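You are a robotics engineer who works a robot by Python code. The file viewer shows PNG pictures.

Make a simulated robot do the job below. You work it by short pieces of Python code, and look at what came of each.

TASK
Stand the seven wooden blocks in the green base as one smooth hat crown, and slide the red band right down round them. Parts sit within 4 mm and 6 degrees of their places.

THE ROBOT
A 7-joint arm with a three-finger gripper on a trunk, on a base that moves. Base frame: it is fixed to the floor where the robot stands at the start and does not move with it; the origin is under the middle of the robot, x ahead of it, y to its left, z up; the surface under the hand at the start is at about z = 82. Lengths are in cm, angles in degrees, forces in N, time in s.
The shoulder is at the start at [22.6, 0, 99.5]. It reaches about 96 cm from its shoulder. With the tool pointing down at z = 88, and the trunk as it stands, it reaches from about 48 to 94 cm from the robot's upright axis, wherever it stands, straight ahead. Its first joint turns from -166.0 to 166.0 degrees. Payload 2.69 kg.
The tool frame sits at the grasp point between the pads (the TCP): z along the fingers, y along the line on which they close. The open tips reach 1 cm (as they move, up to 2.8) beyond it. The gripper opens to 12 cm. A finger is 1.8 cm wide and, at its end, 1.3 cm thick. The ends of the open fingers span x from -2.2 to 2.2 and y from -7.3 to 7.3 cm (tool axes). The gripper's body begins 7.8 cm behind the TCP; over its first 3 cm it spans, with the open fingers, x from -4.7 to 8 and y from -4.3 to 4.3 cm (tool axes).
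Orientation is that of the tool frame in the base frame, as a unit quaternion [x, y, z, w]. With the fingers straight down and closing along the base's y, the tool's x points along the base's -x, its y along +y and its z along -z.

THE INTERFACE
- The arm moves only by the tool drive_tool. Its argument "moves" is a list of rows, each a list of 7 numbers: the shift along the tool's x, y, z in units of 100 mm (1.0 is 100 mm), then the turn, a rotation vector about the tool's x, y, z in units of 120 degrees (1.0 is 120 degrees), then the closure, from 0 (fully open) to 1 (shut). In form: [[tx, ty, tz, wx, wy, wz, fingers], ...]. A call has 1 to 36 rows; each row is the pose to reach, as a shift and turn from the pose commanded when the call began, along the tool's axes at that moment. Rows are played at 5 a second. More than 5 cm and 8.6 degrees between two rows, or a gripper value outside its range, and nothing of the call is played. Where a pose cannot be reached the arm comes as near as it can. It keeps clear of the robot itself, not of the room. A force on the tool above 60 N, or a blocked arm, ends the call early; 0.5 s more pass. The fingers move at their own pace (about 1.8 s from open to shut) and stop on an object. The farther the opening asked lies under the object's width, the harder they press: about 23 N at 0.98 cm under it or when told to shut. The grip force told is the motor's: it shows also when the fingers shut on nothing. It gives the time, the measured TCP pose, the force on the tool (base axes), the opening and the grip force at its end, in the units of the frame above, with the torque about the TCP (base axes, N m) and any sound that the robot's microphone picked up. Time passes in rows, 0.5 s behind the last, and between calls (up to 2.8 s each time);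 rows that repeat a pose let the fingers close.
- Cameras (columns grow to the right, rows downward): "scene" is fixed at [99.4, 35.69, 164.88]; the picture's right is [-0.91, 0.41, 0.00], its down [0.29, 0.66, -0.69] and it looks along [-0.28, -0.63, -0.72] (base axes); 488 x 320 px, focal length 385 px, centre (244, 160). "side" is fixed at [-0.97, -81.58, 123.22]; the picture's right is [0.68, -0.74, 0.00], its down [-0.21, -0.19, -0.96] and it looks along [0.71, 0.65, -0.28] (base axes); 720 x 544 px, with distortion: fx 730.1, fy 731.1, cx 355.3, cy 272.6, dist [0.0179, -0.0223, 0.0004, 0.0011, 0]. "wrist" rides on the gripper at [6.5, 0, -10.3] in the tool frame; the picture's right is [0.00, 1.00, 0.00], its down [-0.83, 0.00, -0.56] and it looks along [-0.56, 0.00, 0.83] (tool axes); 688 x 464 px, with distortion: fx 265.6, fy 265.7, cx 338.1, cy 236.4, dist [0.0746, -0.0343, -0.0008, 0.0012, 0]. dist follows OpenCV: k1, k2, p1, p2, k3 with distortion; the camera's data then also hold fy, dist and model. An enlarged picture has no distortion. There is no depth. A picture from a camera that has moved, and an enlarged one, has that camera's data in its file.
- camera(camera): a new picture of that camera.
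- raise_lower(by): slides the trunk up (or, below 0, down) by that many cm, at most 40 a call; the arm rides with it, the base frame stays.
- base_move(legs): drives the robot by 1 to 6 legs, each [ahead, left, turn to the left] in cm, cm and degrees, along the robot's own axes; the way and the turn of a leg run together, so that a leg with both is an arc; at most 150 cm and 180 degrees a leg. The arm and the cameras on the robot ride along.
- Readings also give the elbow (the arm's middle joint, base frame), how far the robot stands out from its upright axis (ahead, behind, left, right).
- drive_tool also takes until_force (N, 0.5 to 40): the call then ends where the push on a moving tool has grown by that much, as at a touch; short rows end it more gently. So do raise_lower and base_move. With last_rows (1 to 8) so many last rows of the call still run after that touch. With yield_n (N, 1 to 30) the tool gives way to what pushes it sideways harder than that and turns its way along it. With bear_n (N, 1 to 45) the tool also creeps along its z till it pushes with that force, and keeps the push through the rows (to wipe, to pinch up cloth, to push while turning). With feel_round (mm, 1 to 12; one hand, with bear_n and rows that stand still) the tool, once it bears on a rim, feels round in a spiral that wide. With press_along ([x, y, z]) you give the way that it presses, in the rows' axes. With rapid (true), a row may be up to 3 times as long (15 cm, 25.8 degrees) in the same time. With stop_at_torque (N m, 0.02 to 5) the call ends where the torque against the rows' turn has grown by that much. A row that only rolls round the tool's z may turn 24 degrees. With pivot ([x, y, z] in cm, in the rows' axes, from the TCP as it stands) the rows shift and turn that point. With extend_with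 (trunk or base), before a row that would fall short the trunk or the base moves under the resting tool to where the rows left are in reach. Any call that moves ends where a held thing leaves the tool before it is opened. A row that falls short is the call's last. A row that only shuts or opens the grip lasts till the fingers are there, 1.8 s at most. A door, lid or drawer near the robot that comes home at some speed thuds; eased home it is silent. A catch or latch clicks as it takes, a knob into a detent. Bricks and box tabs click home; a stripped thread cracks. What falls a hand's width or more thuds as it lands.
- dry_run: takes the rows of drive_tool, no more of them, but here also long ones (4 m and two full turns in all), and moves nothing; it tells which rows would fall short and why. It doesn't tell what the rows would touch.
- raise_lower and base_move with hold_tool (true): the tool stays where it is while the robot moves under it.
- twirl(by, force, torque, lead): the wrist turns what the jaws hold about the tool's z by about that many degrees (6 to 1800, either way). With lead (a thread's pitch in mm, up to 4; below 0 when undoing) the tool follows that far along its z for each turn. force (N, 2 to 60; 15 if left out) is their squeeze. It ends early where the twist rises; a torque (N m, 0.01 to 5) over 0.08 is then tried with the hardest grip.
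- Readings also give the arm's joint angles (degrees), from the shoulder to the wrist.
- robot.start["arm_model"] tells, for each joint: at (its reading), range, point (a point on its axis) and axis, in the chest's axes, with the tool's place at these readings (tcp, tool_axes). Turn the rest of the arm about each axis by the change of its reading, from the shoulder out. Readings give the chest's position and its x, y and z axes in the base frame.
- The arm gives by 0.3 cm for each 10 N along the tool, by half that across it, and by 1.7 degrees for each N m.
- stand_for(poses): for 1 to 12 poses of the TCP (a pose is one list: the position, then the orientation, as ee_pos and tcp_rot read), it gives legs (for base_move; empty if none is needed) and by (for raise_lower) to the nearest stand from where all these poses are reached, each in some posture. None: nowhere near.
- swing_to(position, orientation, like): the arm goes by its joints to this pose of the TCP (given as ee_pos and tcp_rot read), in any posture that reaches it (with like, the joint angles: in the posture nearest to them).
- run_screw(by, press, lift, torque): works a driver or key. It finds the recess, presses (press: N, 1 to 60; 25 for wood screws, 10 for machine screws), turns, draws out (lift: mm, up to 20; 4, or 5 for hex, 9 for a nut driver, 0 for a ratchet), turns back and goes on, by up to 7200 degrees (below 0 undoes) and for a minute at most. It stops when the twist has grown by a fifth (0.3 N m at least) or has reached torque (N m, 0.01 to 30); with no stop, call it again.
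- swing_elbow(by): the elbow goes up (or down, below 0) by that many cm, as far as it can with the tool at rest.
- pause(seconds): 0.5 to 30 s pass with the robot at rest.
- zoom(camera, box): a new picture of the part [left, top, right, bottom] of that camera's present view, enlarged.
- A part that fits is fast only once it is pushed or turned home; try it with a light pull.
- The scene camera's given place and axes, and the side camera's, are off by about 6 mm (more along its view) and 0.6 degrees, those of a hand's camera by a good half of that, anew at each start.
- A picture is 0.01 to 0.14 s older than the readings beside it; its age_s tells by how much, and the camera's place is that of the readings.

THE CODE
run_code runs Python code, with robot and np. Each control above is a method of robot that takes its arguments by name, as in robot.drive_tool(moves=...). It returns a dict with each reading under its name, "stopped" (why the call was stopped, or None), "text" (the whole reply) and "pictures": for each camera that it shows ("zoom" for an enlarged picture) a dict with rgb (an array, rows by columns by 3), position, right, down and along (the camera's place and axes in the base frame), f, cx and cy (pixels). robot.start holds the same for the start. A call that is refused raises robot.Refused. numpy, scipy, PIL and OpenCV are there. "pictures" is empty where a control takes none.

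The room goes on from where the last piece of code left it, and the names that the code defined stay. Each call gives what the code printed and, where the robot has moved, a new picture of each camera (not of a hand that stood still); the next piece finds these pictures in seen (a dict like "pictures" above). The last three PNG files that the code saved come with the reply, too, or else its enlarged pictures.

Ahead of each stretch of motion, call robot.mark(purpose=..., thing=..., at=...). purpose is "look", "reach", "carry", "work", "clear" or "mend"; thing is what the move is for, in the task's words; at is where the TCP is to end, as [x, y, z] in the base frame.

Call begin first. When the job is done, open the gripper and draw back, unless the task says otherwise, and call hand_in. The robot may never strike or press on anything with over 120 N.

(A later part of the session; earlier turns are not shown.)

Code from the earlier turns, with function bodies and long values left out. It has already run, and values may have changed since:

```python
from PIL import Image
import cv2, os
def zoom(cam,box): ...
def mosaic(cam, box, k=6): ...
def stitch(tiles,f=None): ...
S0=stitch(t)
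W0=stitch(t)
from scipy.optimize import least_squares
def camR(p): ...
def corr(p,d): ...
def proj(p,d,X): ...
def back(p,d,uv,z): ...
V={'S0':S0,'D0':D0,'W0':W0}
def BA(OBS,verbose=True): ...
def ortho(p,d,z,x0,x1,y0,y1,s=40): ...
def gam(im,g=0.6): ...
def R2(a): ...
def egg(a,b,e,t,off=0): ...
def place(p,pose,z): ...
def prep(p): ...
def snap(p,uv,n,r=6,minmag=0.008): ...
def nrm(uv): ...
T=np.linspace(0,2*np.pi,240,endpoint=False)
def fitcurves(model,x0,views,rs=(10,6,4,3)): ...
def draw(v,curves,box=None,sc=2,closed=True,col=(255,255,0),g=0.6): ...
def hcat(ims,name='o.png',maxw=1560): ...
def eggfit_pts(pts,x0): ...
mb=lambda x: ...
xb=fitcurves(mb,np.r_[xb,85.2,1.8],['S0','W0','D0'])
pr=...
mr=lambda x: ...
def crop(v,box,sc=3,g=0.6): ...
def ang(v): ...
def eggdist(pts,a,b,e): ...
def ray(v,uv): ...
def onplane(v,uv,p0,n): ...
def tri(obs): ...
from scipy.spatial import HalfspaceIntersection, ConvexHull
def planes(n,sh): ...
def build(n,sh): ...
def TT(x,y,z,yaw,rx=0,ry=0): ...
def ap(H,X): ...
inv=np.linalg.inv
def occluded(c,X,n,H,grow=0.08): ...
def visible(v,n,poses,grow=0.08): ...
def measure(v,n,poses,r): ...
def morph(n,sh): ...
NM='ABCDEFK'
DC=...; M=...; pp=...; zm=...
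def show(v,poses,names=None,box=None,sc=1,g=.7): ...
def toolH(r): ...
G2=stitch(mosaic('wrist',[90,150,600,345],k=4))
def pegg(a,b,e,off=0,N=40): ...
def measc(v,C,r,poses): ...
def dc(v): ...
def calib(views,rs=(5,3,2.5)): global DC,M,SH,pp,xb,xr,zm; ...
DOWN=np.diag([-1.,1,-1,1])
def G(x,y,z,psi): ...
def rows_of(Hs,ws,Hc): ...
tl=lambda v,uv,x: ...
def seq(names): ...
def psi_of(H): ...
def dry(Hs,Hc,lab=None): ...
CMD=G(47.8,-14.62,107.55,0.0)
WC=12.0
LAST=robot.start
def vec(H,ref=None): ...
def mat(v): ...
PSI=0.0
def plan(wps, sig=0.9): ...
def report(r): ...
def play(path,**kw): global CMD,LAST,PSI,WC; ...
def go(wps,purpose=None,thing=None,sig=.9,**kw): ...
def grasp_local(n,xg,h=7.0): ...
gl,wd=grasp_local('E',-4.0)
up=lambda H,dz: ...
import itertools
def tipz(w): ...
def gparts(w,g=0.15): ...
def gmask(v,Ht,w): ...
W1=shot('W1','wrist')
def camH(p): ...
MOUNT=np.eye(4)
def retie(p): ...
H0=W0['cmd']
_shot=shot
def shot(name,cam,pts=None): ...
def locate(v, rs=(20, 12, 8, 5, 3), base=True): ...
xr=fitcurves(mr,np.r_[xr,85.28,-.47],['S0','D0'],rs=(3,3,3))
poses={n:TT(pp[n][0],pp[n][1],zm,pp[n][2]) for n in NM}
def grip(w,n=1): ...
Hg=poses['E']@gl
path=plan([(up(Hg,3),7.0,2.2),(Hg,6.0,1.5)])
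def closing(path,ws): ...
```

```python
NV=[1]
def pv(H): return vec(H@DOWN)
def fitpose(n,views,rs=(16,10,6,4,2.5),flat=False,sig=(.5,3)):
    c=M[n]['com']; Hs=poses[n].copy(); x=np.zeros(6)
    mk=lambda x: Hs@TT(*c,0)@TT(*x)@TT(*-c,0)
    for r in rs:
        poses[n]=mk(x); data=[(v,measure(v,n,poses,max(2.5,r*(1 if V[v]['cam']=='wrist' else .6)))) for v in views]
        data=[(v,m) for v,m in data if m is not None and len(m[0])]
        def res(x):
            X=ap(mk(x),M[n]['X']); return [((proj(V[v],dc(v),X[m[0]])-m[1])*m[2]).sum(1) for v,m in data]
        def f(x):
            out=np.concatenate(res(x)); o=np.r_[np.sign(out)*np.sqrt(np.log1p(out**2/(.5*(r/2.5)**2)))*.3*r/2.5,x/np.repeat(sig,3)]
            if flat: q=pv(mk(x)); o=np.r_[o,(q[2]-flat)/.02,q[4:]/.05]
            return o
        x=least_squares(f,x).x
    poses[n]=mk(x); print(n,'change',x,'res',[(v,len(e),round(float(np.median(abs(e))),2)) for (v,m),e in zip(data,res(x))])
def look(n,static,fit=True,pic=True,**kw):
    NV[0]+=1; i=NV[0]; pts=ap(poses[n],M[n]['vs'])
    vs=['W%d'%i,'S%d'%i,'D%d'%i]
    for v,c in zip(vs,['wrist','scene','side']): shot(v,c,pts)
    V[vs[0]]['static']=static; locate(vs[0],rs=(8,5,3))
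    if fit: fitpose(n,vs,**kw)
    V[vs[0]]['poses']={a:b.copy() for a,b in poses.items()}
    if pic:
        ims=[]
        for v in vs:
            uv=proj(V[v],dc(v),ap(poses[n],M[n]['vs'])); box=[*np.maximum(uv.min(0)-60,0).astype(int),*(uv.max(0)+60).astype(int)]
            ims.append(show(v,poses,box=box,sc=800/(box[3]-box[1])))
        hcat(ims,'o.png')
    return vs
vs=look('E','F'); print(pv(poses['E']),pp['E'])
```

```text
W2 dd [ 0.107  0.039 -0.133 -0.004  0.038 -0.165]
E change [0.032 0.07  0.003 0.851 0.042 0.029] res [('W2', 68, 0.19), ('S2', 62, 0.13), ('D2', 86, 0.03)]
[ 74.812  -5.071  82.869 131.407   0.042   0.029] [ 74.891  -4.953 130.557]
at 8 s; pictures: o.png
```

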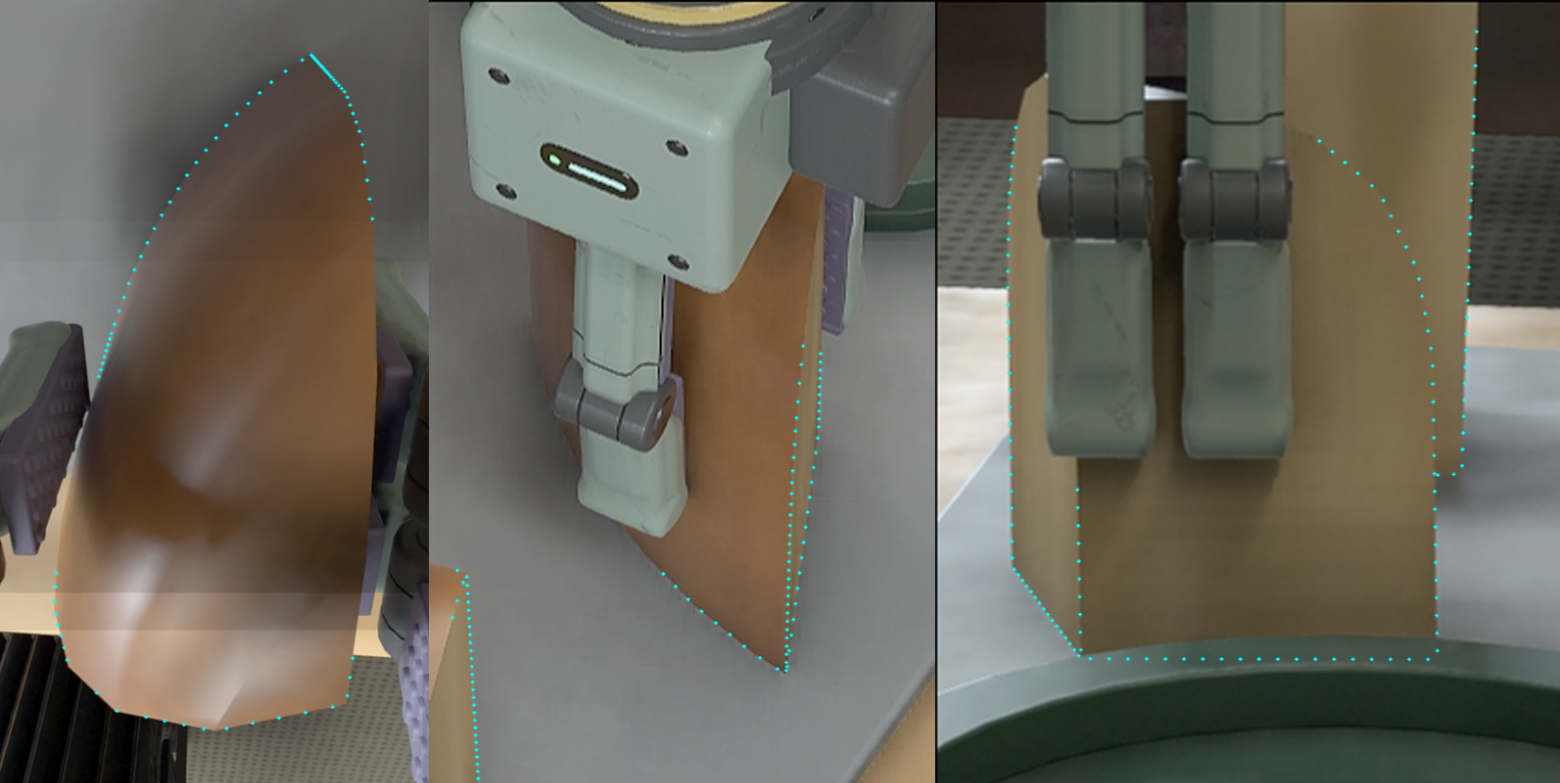

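```python
def fit_low(pose,abe,z0,off0,views,inner=True):
    x=np.array([z0,off0]); cv=lambda x: place(egg(*abe,T,x[1]),pose,x[0])
    for r in (5,3,2.5):
        data=[]
        for v in views:
            C=cv(x); n3=nrm(C[:,:2]); dcam=V[v]['position'][:2]-C[:,:2]; cs=(n3*dcam).sum(1)/np.linalg.norm(dcam,axis=1)
            i,q,n=measc(v,C,r,V[v].get('poses',poses)); ok=(cs[i]<-.4) if inner else (cs[i]>.4); data.append((v,i[ok],q[ok],n[ok]))
        f=lambda x: np.concatenate([((proj(V[v],dc(v),cv(x))[i]-q)*n).sum(1) for v,i,q,n in data])
        s=least_squares(f,x,loss='cauchy'); x=s.x
    print(x,np.median(abs(s.fun)),len(s.fun)); return x
fl=fit_low(xb[:3],xb[3:6],83.65,0,['W0','W1','W2','S0','D0'])
fit_low(xr[:3],xr[3:6],zm,0,['W0','S0','D0'],False); fit_low(xr[:3],xr[3:6],zm,-.4,['W0','S0','D0'])
Image.fromarray(crop('D0',[70,540,980,900],1.7,.5)).save('o.png')
Image.fromarray(crop('S0',[60,680,580,1170],2.5,.6)).save('o2.png')
```

```text
[83.67   0.004] 0.2579540046055021 331
[82.887 -0.026] 0.2519304507199874 189
[82.89  -0.447] 0.2491352903939261 207
at 8 s; pictures: o.png, o2.png
```

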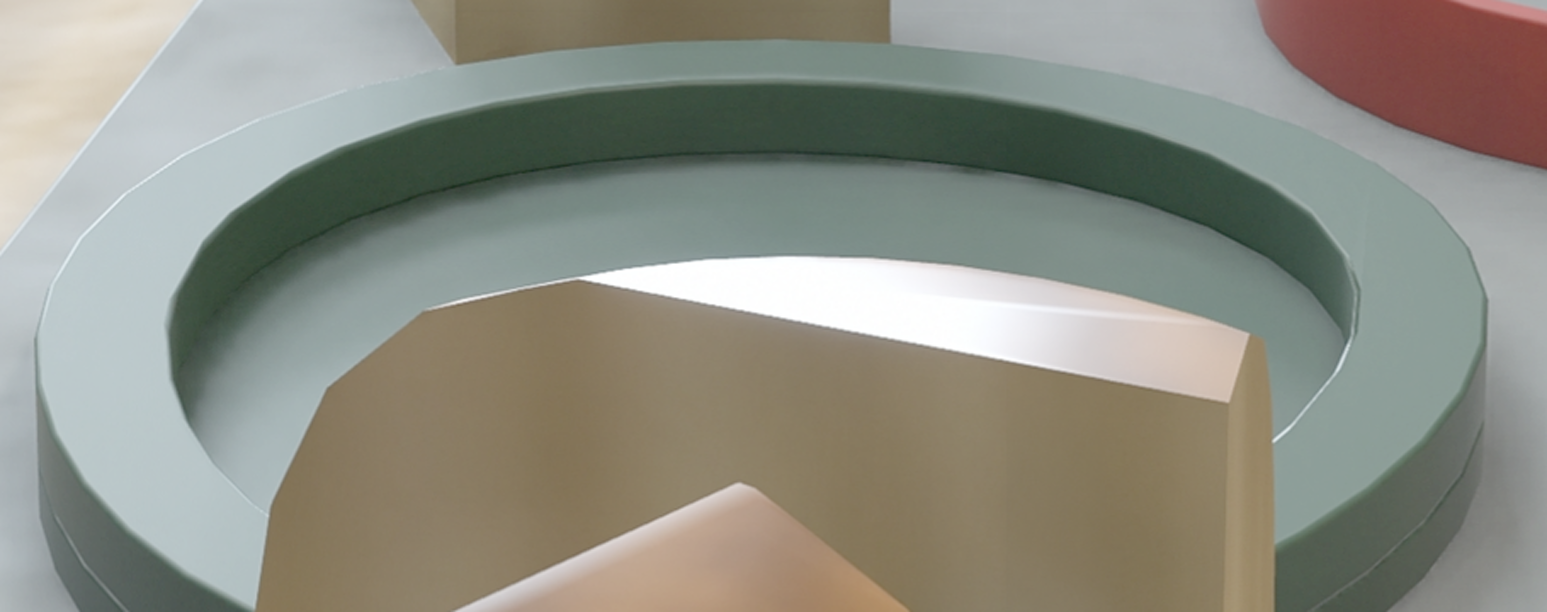

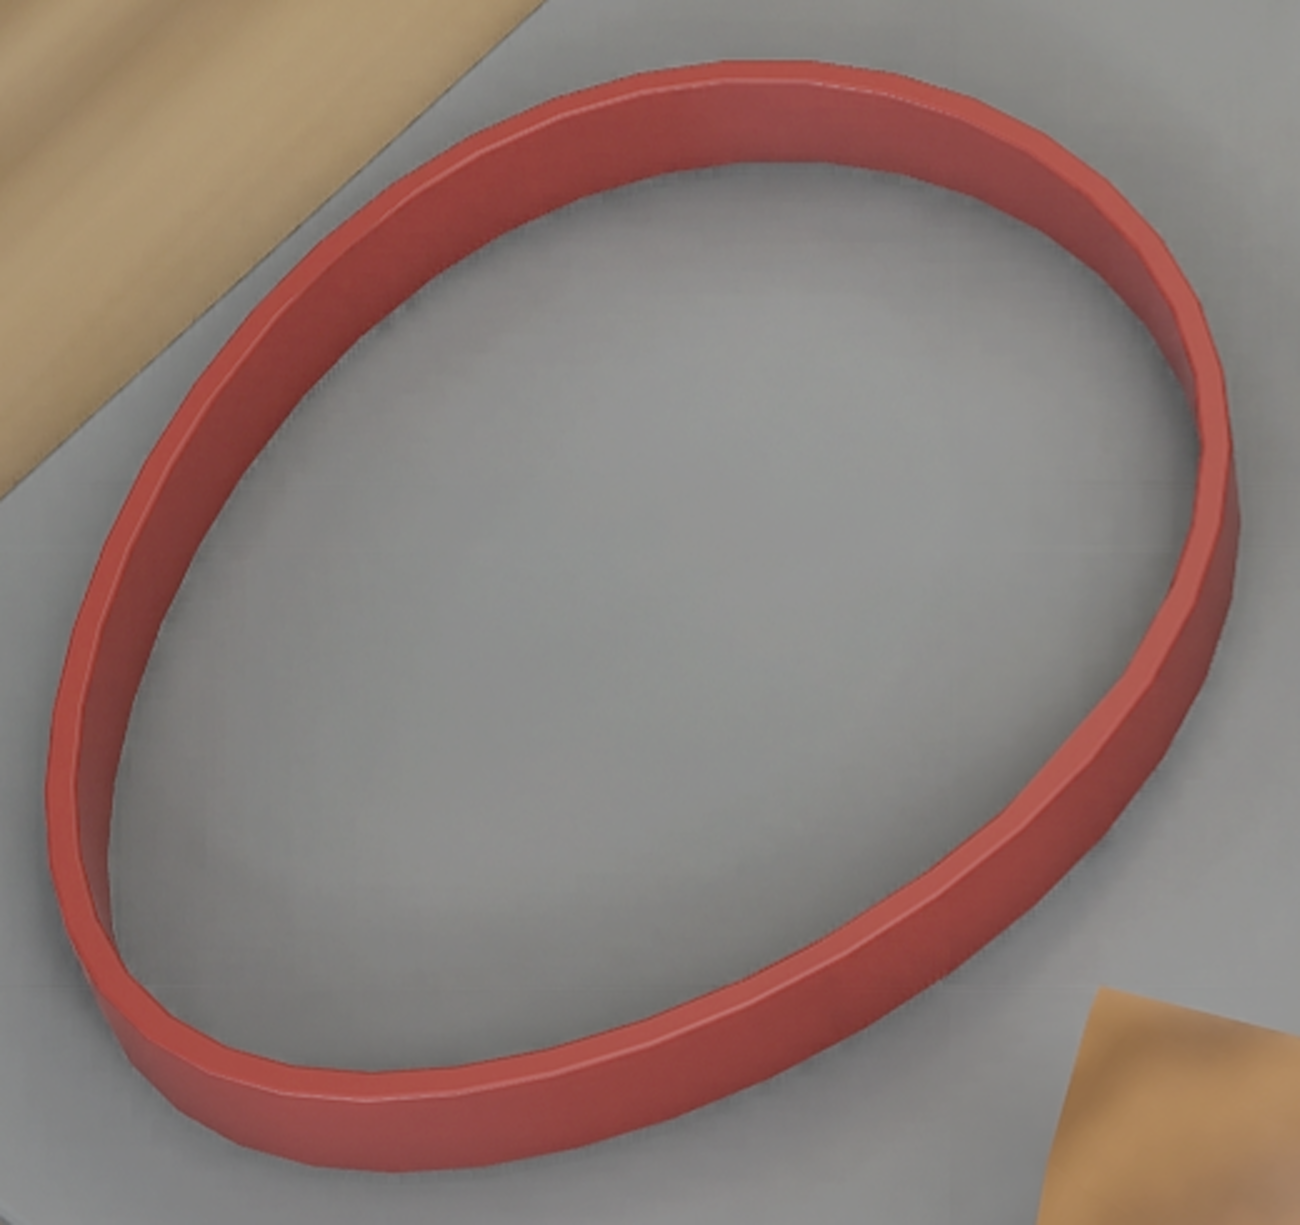

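```python
zf=83.67; HB=TT(xb[0],xb[1],zf,xb[2])
def surf(vs,step=.4):
    h=ConvexHull(vs); out=[]
    for s in h.simplices:
        a,b,c=vs[s]; m=max(1,int(max(np.linalg.norm(b-a),np.linalg.norm(c-a),np.linalg.norm(b-c))/step))
        i,j=np.meshgrid(np.arange(m+1),np.arange(m+1)); ok=i+j<=m; out.append(a+np.outer(i[ok]/m,b-a)+np.outer(j[ok]/m,c-a))
    out=np.vstack(out); _,i=np.unique(np.round(out/step*1.5),axis=0,return_index=True); return np.vstack([vs,out[i]])
def sd(n,X,H=None):
    pl=M[n]['pl'][M[n]['act']]; L=ap(inv(poses[n] if H is None else H),X); d=(L@pl[:,:3].T+pl[:,3]).max(1)
    if n=='K': d=np.minimum(d,np.maximum(np.hypot(L[:,0]-.2,L[:,1])-1.35,abs(L[:,2]-12)-1.8))
    return d
def sd_base(X):
    L=ap(inv(HB),X); lo=L[:,2]<3
    if not lo.any(): return 9.
    L=L[lo]; O=egg(*xb[3:6],T); n=nrm(O); r=(L[:,:2]@n.T-(O*n).sum(1)).max(1)
    return np.minimum(np.maximum(np.maximum(-r,r-1.8),L[:,2]-1.17),np.maximum(r-1.8,L[:,2])).min()
def sweep(path,held=None,IH=None,thr=2.0,sub=2):
    p=np.vstack([np.r_[vec(CMD,PSI),WC],path]); u=np.linspace(0,len(p)-1,sub*(len(p)-1)+1); best={}
    hs=np.vstack([surf(M[held]['vs'],.6),M[held]['X']]) if held else None; cache={}
    for t_ in u:
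        q=np.array([np.interp(t_,np.arange(len(p)),p[:,j]) for j in range(7)]); H=mat(q); w=round(LAST['gripper_width'] if held else q[6]+.15,1)
        if w not in cache: cache[w]=np.vstack([surf(b,.7) for b in gparts(w,0)+[np.array(list(itertools.product((3,9.5),(-2,2),(-14,-8.5))))]])
        sets={'hand':ap(H,cache[w])}
        if held: sets[held]=ap(H@IH,hs)
        for a,X in sets.items():
            for n in list(NM)+['base']:
                if n==held: continue
                d=sd_base(X) if n=='base' else sd(n,X).min()
                if d<best.get((a,n),(thr,))[0]: best[(a,n)]=(round(float(d),2),float(t_))
    print(len(path),'rows; clearances',best); return best
IH=inv(CMD)@poses['E']
tgt=lambda dx,dy,dz,dyaw=0: HB@TT(dx,dy,dz,dyaw)@inv(IH)
wps=[(up(CMD,3.8),WC,1.5),(tgt(1.0,1.2,3.0),WC,3),(tgt(.35,.45,.35),WC,1.0)]
b=sweep(plan(wps),'E',IH)
if min(v[0] for v in b.values())>.25:
    go(wps,'carry','wooden block'); poses['E']=CMD@IH; vs=look('E','ABDFK'); print(pv(inv(HB)@poses['E']))
```

```text
20 rows; clearances {('E', 'base'): (0.35, 20.0)}
t 12.7 stopped None | meas [ 68.33  -24.79   91.06   29.184  -0.279  -0.164] | cmd [ 68.48  -24.729  91.017  29.458  -0.041  -0.03 ] | F [-0.3, -0.6, -1.3] T [0.0, 0.01, 0.0] w 4.53 gf 22.1 q [-20.7, 105.2, 81.9, 94.3, 74.2, 96.4, 75.2] {"joints allow a turn about the tool's z of": [100.0, -250.0]}
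W3 dd [ 0.047 -0.02  -0.116  0.017 -0.206  0.077]
E change [-0.046 -0.109 -0.057 -0.315 -0.082  0.007] res [('W3', 82, 0.02), ('S3', 82, 0.01), ('D3', 21, 0.5)]
[ 0.328  0.311  0.286 -0.315 -0.082  0.007]
at 13 s; pictures: scene, wrist, side, o.png
```

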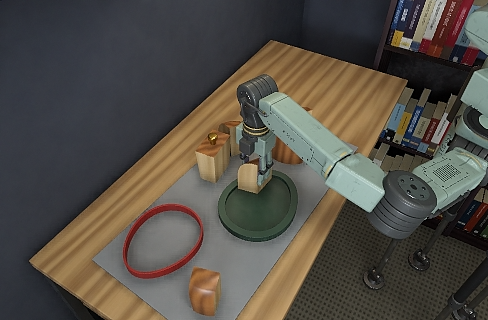

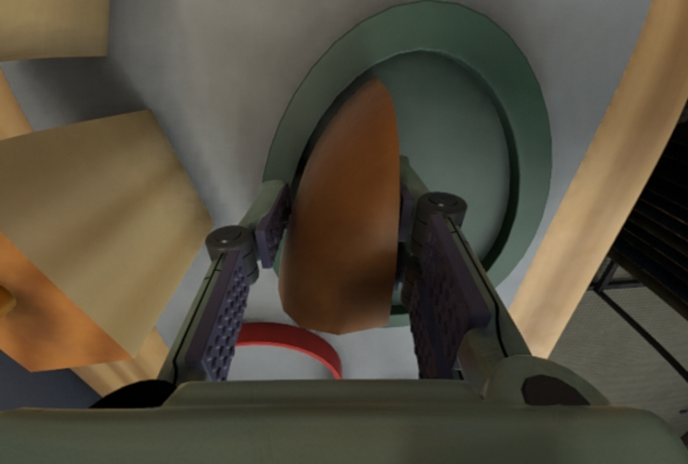

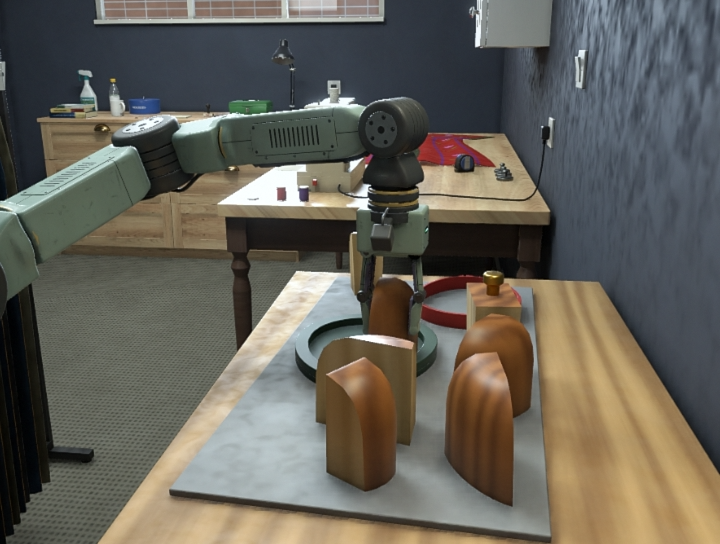

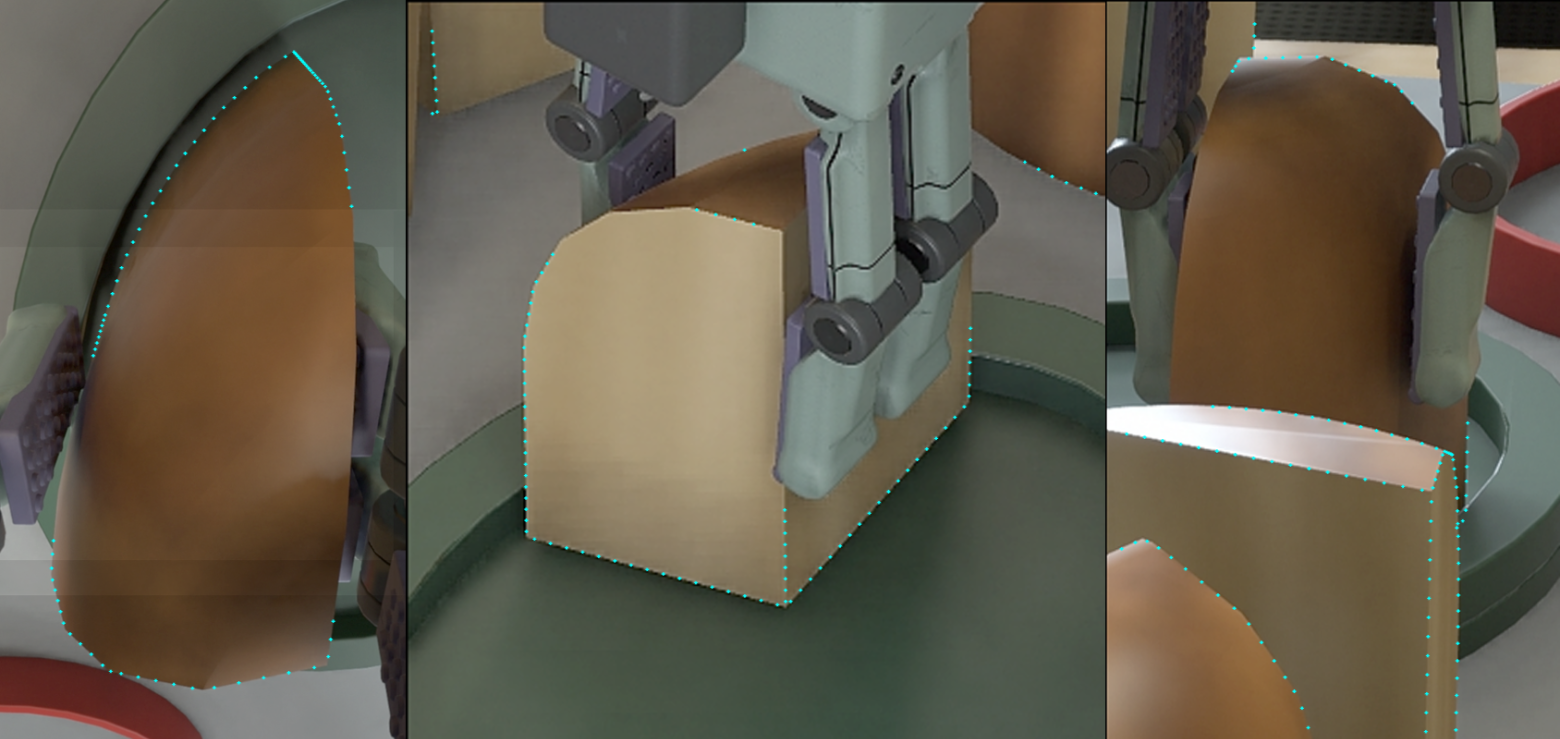

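```python
IH=inv(CMD)@poses['E']
go([(tgt(-.05,-.07,.12),WC,.4),(tgt(-.05,-.07,-.05),WC,.2)],'carry','wooden block',sig=.5)
poses['E']=CMD@IH; vs=look('E','ABDFK',rs=(6,4,2.5)); print(pv(inv(HB)@poses['E']))
```

```text
t 13.6 stopped None | meas [ 68.42  -25.32   90.72   29.656  -0.251  -0.052] | cmd [ 68.384 -25.264  90.674  29.773   0.041  -0.036] | F [-0.1, 1.0, -0.3] T [0.03, 0.03, 0.02] w 4.53 gf 21.9 q [-20.0, 105.1, 82.3, 94.2, 74.4, 96.1, 74.3] {"joints allow a turn about the tool's z of": [100.0, -250.0]}
W4 dd [ 0.126  0.087 -0.121  0.129 -0.272 -0.052]
E change [ 0.058  0.057  0.056  0.071 -0.133  0.09 ] res [('W4', 75, 0.2), ('S4', 81, 0.2), ('D4', 15, 0.02)]
[-0.005 -0.019 -0.011  0.071 -0.133  0.09 ]
at 14 s; pictures: scene, wrist, side, o.png
```

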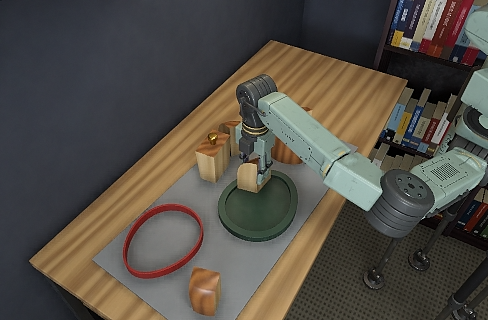

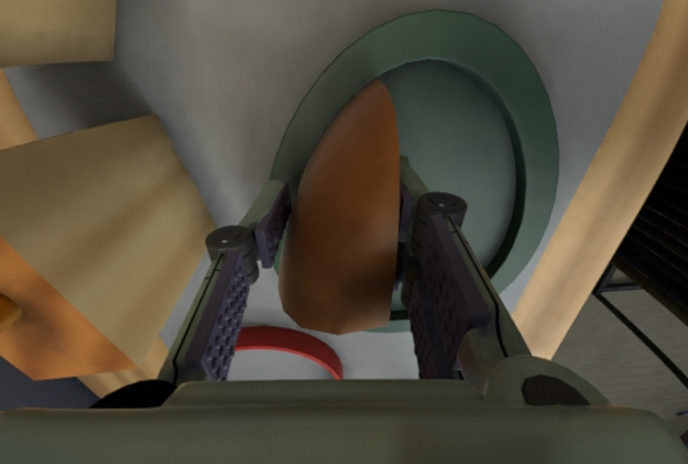

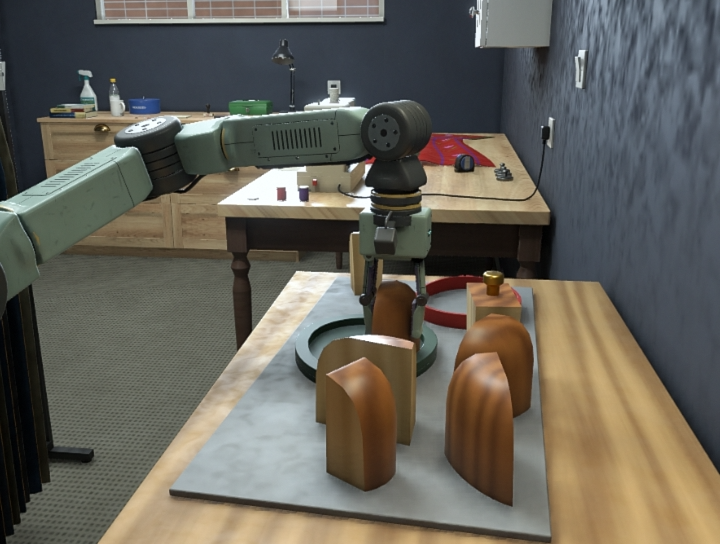

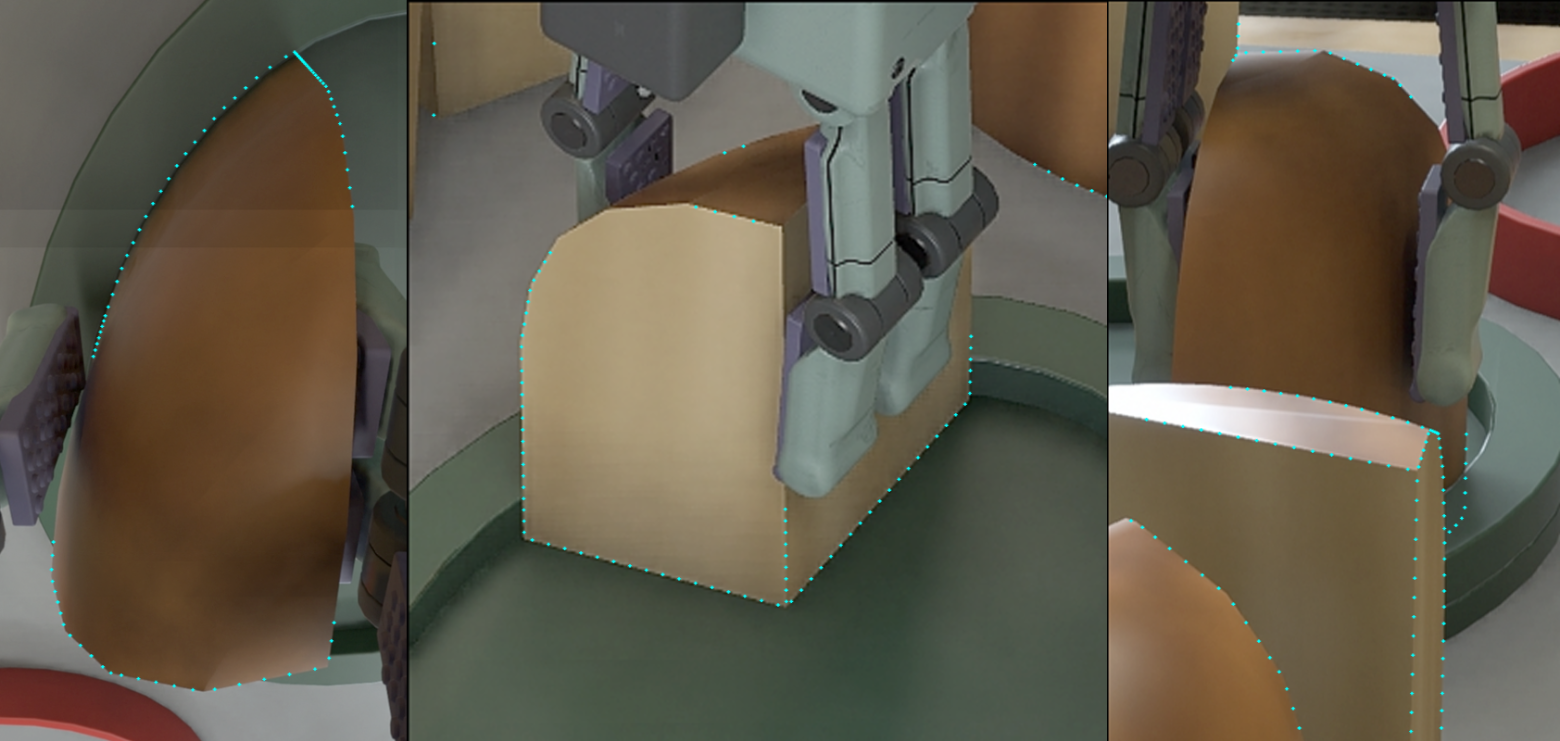

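```python
def release(w,dz,extra=[]):
    w0=LAST['gripper_width']; global WC
    p0=vec(CMD,PSI); pre=np.array([np.r_[p0,a] for a in (w0+.1,w0+.6,w)]); wc=WC; WC=w
    path=np.vstack([pre,plan([(up(CMD,dz),w,2.2)]+extra)]); sweep(path[3:]); WC=wc; return path
gl,wd=grasp_local('B',2.3); print(wd); Hg=poses['B']@gl
path=release(6.2,8.0)
robot.mark(purpose='clear',thing='wooden block',at=[float(a) for a in path[-1,:3]]); play(path)
wps=[(up(Hg,9.3),7.2,3.2),(up(Hg,6.5),7.2,1.5),(up(Hg,3),7.0,2),(Hg,6.6,1.5)]
path=plan(wps); b=sweep(path)
if min(v[0] for v in b.values())>.5:
    robot.mark(purpose='reach',thing='wooden block',at=[float(a) for a in Hg[:3,3]])
    play(closing(path,[6.0,5.4,4.8,4.2,4.1]))
    vs=look('B','ACDK'); print(pv(poses['B']),pp['B'])
```

```text
5.392625201781695
6 rows; clearances {('hand', 'E'): (0.8, 0.0)}
t 16.0 stopped None | meas [ 68.4   -25.33   98.6    29.656  -0.14   -0.081] | cmd [ 68.384 -25.264  98.674  29.773   0.041  -0.036] | F [0.0, -0.4, 0.2] T [0.04, -0.01, -0.02] w 6.19 gf 0.1 q [-18.4, 110.7, 77.3, 87.5, 69.4, 102.6, 76.5] {"joints allow a turn about the tool's z of": [90.0, -250.0]}
17 rows; clearances {('hand', 'E'): (1.39, 0.0), ('hand', 'A'): (0.76, 15.5), ('hand', 'B'): (0.58, 17.0)}
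t 21.4 stopped None | meas [ 55.98  -33.8    89.83  105.114  -0.161   0.021] | cmd [ 55.972 -33.711  89.865 105.005   0.      0.   ] | F [-0.4, 0.0, 0.9] T [0.03, 0.0, -0.05] w 5.41 gf 23.0 q [-9.5, 107.2, 82.4, 105.0, 71.6, 92.6, -22.2] {'mean force': [-0.19, 0.01, 0.09], "joints allow a turn about the tool's z of": [190.0, -150.0]}
W5 dd [-0.018 -0.02  -0.086 -0.025  0.092 -0.171]
B change [-0.    -0.005 -0.001 -0.07   0.053 -0.05 ] res [('W5', 125, 0.03), ('S5', 83, 0.01), ('D5', 133, 0.03)]
[ 51.488 -37.283  82.866 104.935   0.053  -0.05 ] [ 51.494 -37.292 105.005]
at 21 s; pictures: scene, wrist, side, o.png
```

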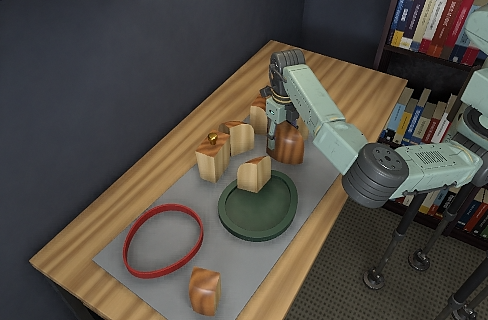

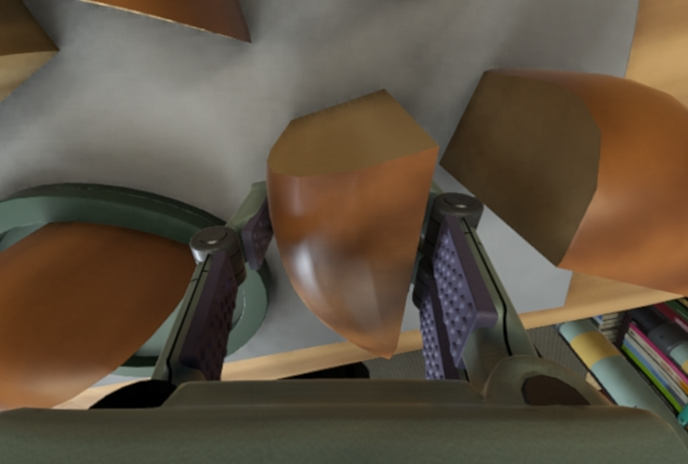

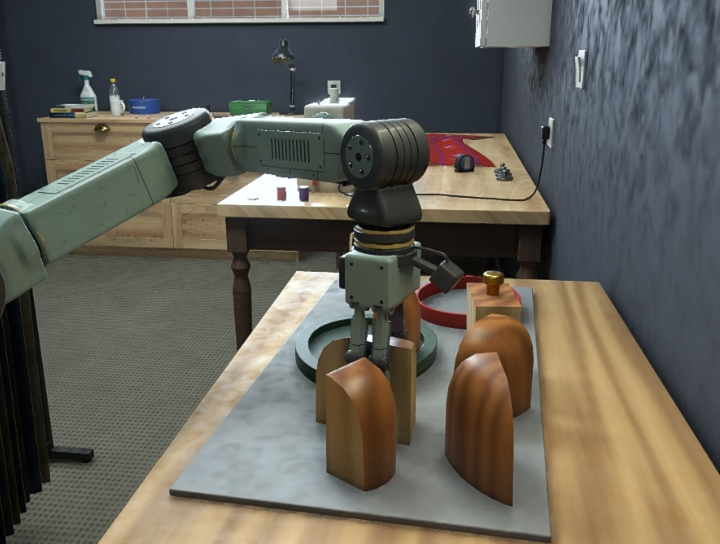

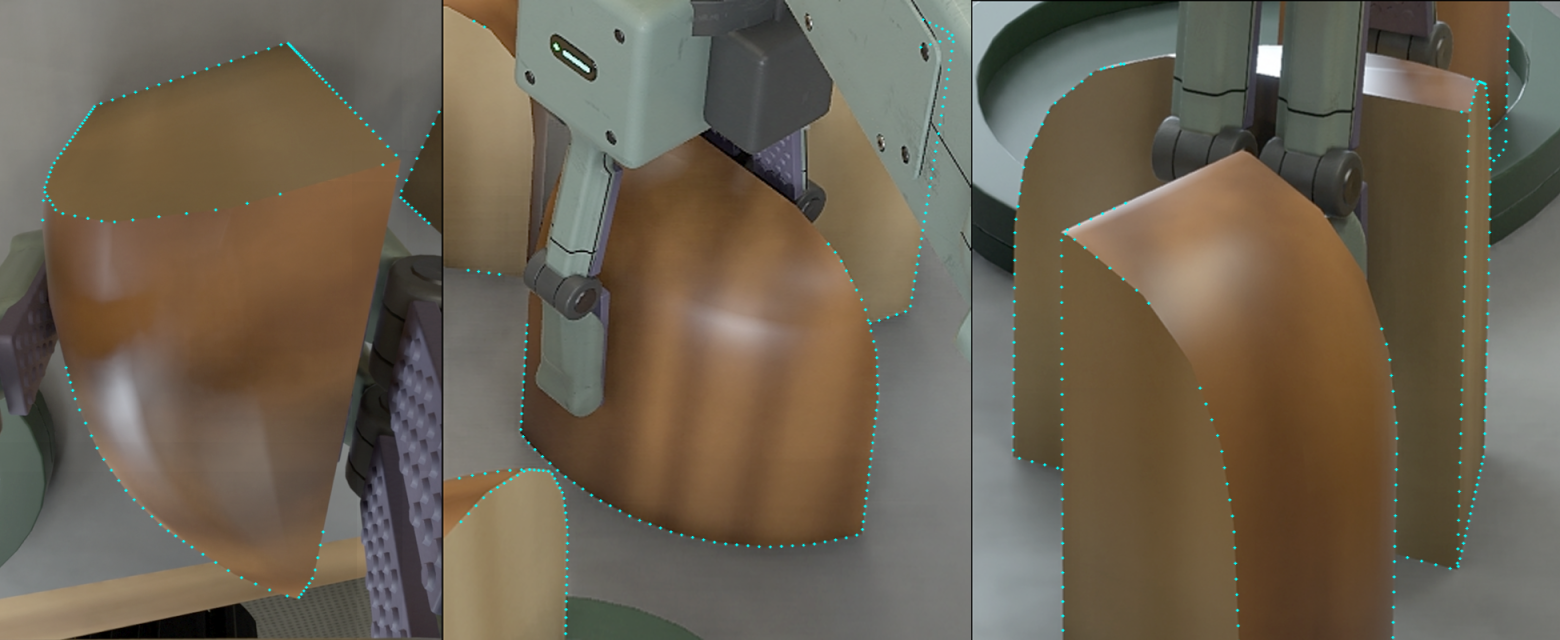

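```python
def rest(n,wv=None,rs=(6,4,2.5)):
    pts=ap(poses[n],M[n]['vs']); shot('Sx','scene',pts); shot('Dx','side',pts)
    fitpose(n,['Sx','Dx']+([wv] if wv else []),rs=rs,flat=zf); print(n,'rests at',pv(inv(HB)@poses[n]))
rest('E','W5')
IH=inv(CMD)@poses['B']
L=lambda x,y,z,ps: HB@G(x,y,z,ps)
wps=[(TT(.3,.8,3.2,0)@CMD,WC,1.5),(L(-13.5,2.0,10,40),WC,3),(L(-5,3.3,10,8),WC,3),(tgt(-.3,5.5,3.0),WC,2.5),(tgt(.3,2.2,1.6),WC,1.6),(tgt(.1,.8,.35),WC,.9)]
b=sweep(plan(wps),'B',IH)
b2=sweep(plan(wps)[:-5],'B',IH)
```

```text
E change [-0.016 -0.029 -0.008  0.042  0.131 -0.091] res [('Sx', 176, 0.01), ('Dx', 17, 0.23), ('W5', 10, 0.66)]
E rests at [-0.017 -0.034 -0.003  0.114 -0.002 -0.001]
20 rows; clearances {('hand', 'A'): (1.41, 0.0), ('B', 'base'): (0.21, 20.0), ('B', 'E'): (0.37, 20.0), ('hand', 'E'): (0.35, 13.0)}
15 rows; clearances {('hand', 'A'): (1.41, 0.0), ('B', 'base'): (1.48, 5.0), ('B', 'E'): (0.67, 14.5), ('hand', 'E'): (0.35, 13.0)}
at 21 s; pictures: 148_zoom.png, 149_zoom.png, 150_zoom.png
```

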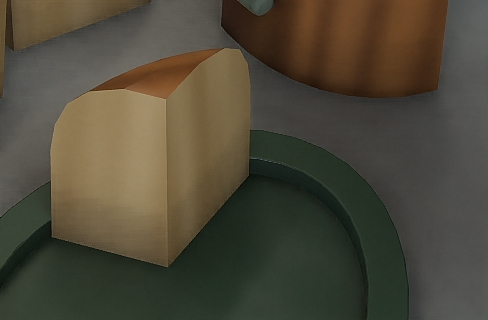

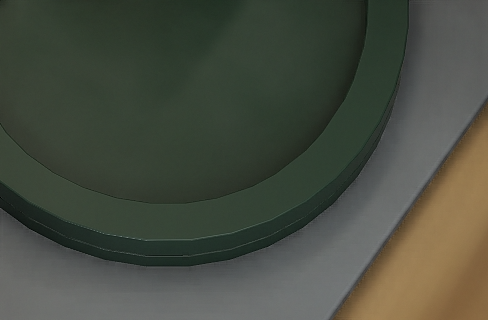

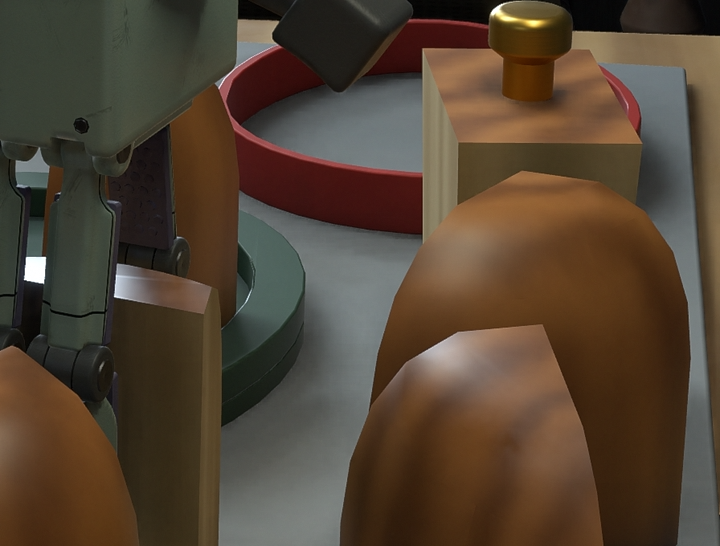

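```python
wps=[(TT(.3,.8,3.2,0)@CMD,WC,1.5),(L(-13.5,2.5,10,40),WC,3),(L(-5,4.3,10,8),WC,3),(tgt(.3,7.3,3.0),WC,2.8),(tgt(.6,2.6,2.2),WC,1.8),(tgt(.05,1.7,1.2),WC,.9),(tgt(.03,.9,.35),WC,.7)]
b=sweep(plan(wps),'B',IH)
b2=sweep(plan(wps)[:-5],'B',IH)
if min(v[0] for v in b.values())>.28 and min(v[0] for v in b2.values())>1:
    go(wps,'carry','wooden block'); poses['B']=CMD@IH; vs=look('B','ADEFK'); print(pv(inv(HB)@poses['B']))
```

```text
21 rows; clearances {('hand', 'A'): (1.41, 0.0), ('B', 'base'): (0.29, 18.0), ('hand', 'E'): (1.17, 13.0), ('B', 'E'): (0.34, 21.0)}
16 rows; clearances {('hand', 'A'): (1.41, 0.0), ('B', 'base'): (1.26, 16.0), ('hand', 'E'): (1.17, 13.0), ('B', 'E'): (1.69, 16.0)}
t 26.0 stopped None | meas [ 73.6   -21.66   91.03   30.601   0.11   -0.03 ] | cmd [ 73.627 -21.603  91.022  30.378  -0.053   0.05 ] | F [0.5, -0.2, -2.4] T [-0.03, -0.01, -0.02] w 5.41 gf 22.8 q [-21.5, 103.4, 82.0, 86.1, 76.8, 98.7, 82.8] {"joints allow a turn about the tool's z of": [90.0, -260.0]}
W6 dd [-0.035  0.002 -0.074  0.105  0.31  -0.127]
B change [-0.003  0.035 -0.013  0.071  0.222  0.118] res [('W6', 65, 0.23), ('S6', 111, 0.02), ('D6', 34, 0.2)]
[0.01  0.951 0.362 0.071 0.222 0.118]
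at 26 s; pictures: scene, wrist, side, o.png
```

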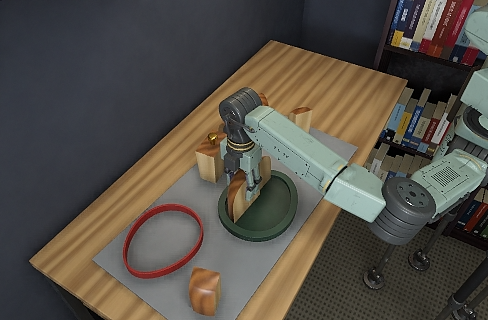

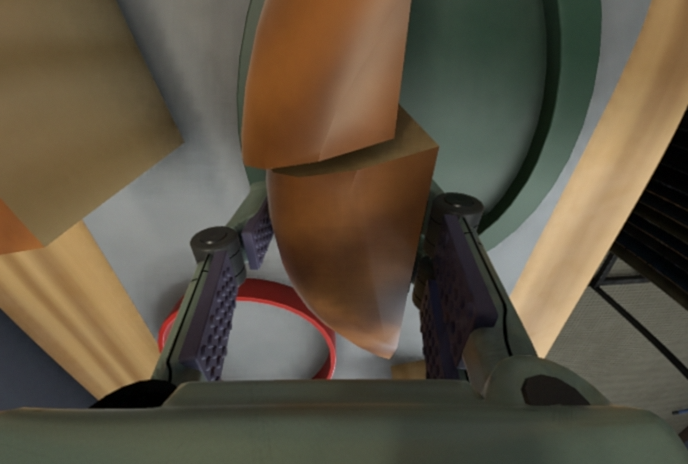

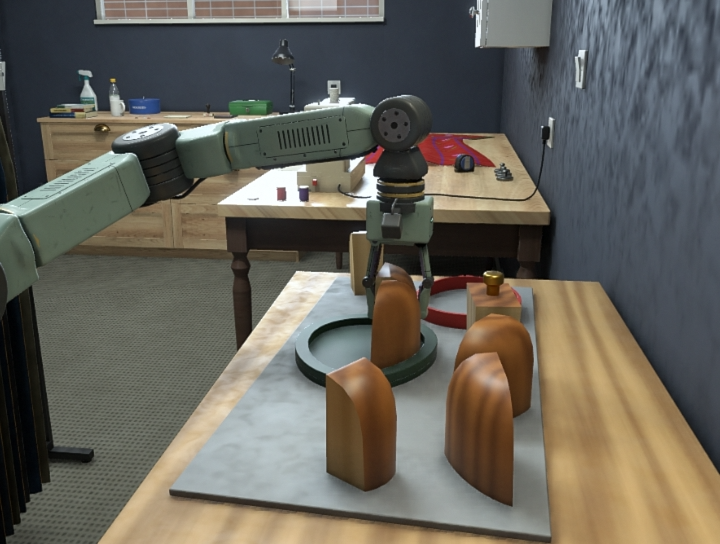

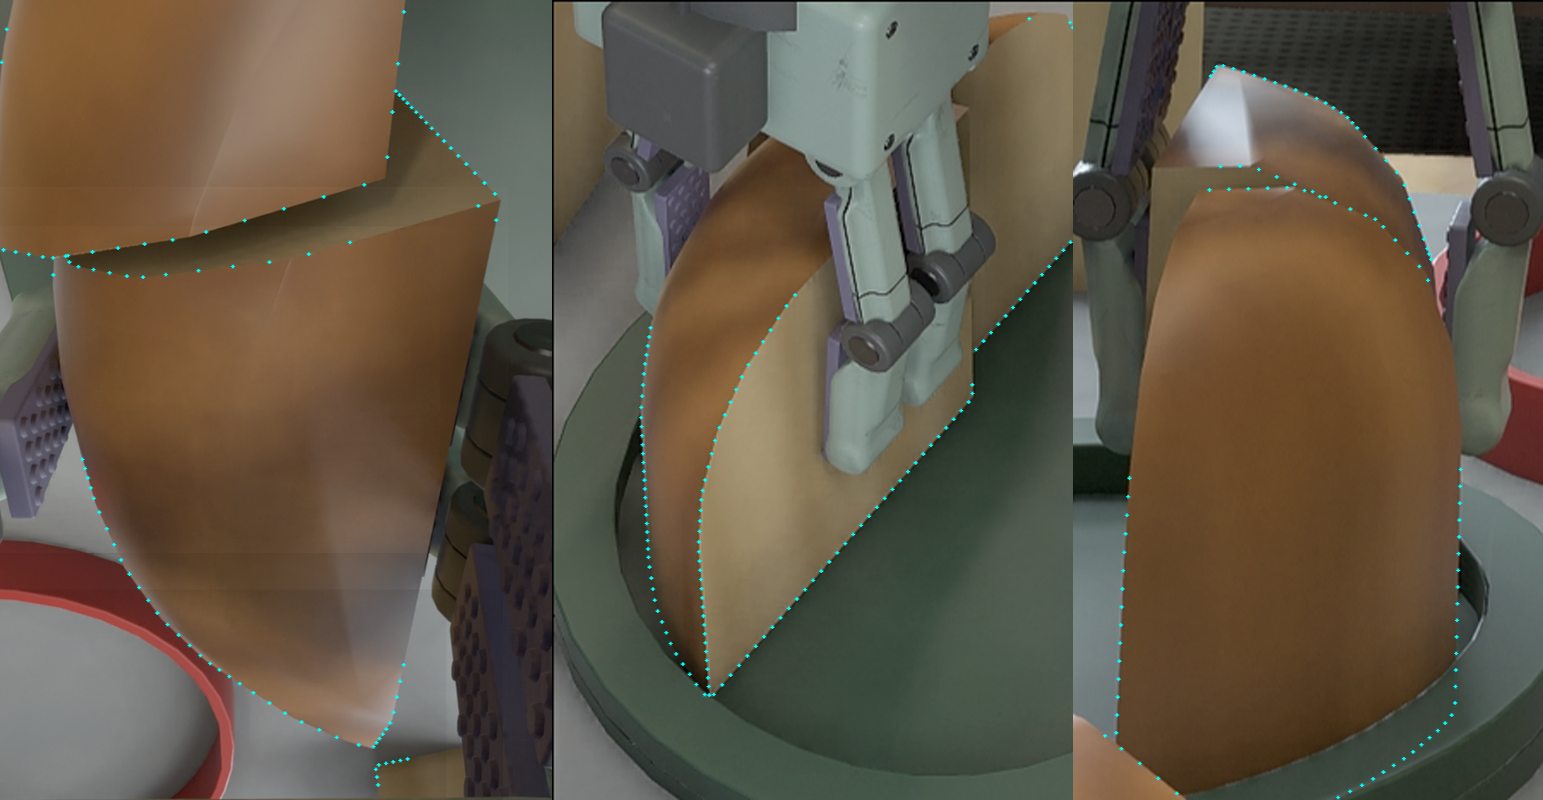

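```python
# leave out edges that the base's rim hides
_visible=visible
def visible(v,n,poses,grow=0.08):
    idx=_visible(v,n,poses,grow)
    if len(idx)==0: return idx
    R,c=corr(V[v],dc(v)); X=ap(inv(HB)@poses[n],M[n]['X'][idx]); c=ap(inv(HB),c); O=egg(*xb[3:6],T); nn=nrm(O); h=(O*nn).sum(1)
    Y=X+(c-X)*((1.2-X[:,2])/(c[2]-X[:,2]))[:,None]; r0=(X[:,:2]@nn.T-h).max(1); r1=(Y[:,:2]@nn.T-h).max(1)
    hid=(X[:,2]<1.2)&(np.maximum(r0,r1)>-.15)&(np.minimum(r0,r1)<1.9)
    return idx[~hid]
IH=inv(CMD)@poses['B']
go([(tgt(.02,-.06,.12),WC,.45),(tgt(.02,-.06,-.08),WC,.2)],'carry','wooden block',sig=.5)
poses['B']=CMD@IH; vs=look('B','ADEFK',rs=(6,4,2.5)); print(pv(inv(HB)@poses['B'])); rest('E',vs[0])
```

```text
t 27.3 stopped None | meas [ 74.08  -22.49   90.63   30.269  -0.111   0.03 ] | cmd [ 74.115 -22.461  90.605  30.307  -0.275  -0.068] | F [-0.6, 0.4, -0.8] T [-0.03, 0.12, 0.03] w 5.41 gf 22.4 q [-20.1, 103.2, 82.6, 84.7, 77.5, 98.3, 83.4] {"joints allow a turn about the tool's z of": [90.0, -260.0]}
W7 dd [ 0.014  0.005 -0.141  0.019  0.138  0.08 ]
B change [-0.017  0.01   0.07  -0.356 -0.025 -0.192] res [('W7', 40, 0.28), ('S7', 91, 0.22), ('D7', 37, 0.48)]
[ 0.049 -0.034 -0.022 -0.356 -0.025 -0.192]
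E change [ 0.004 -0.     0.     0.06   0.005  0.001] res [('Sx', 59, 0.01), ('Dx', 15, 0.0), ('W7', 19, 0.04)]
E rests at [-0.018 -0.029 -0.002  0.173  0.003 -0.   ]
at 27 s; pictures: scene, wrist, side, o.png
```

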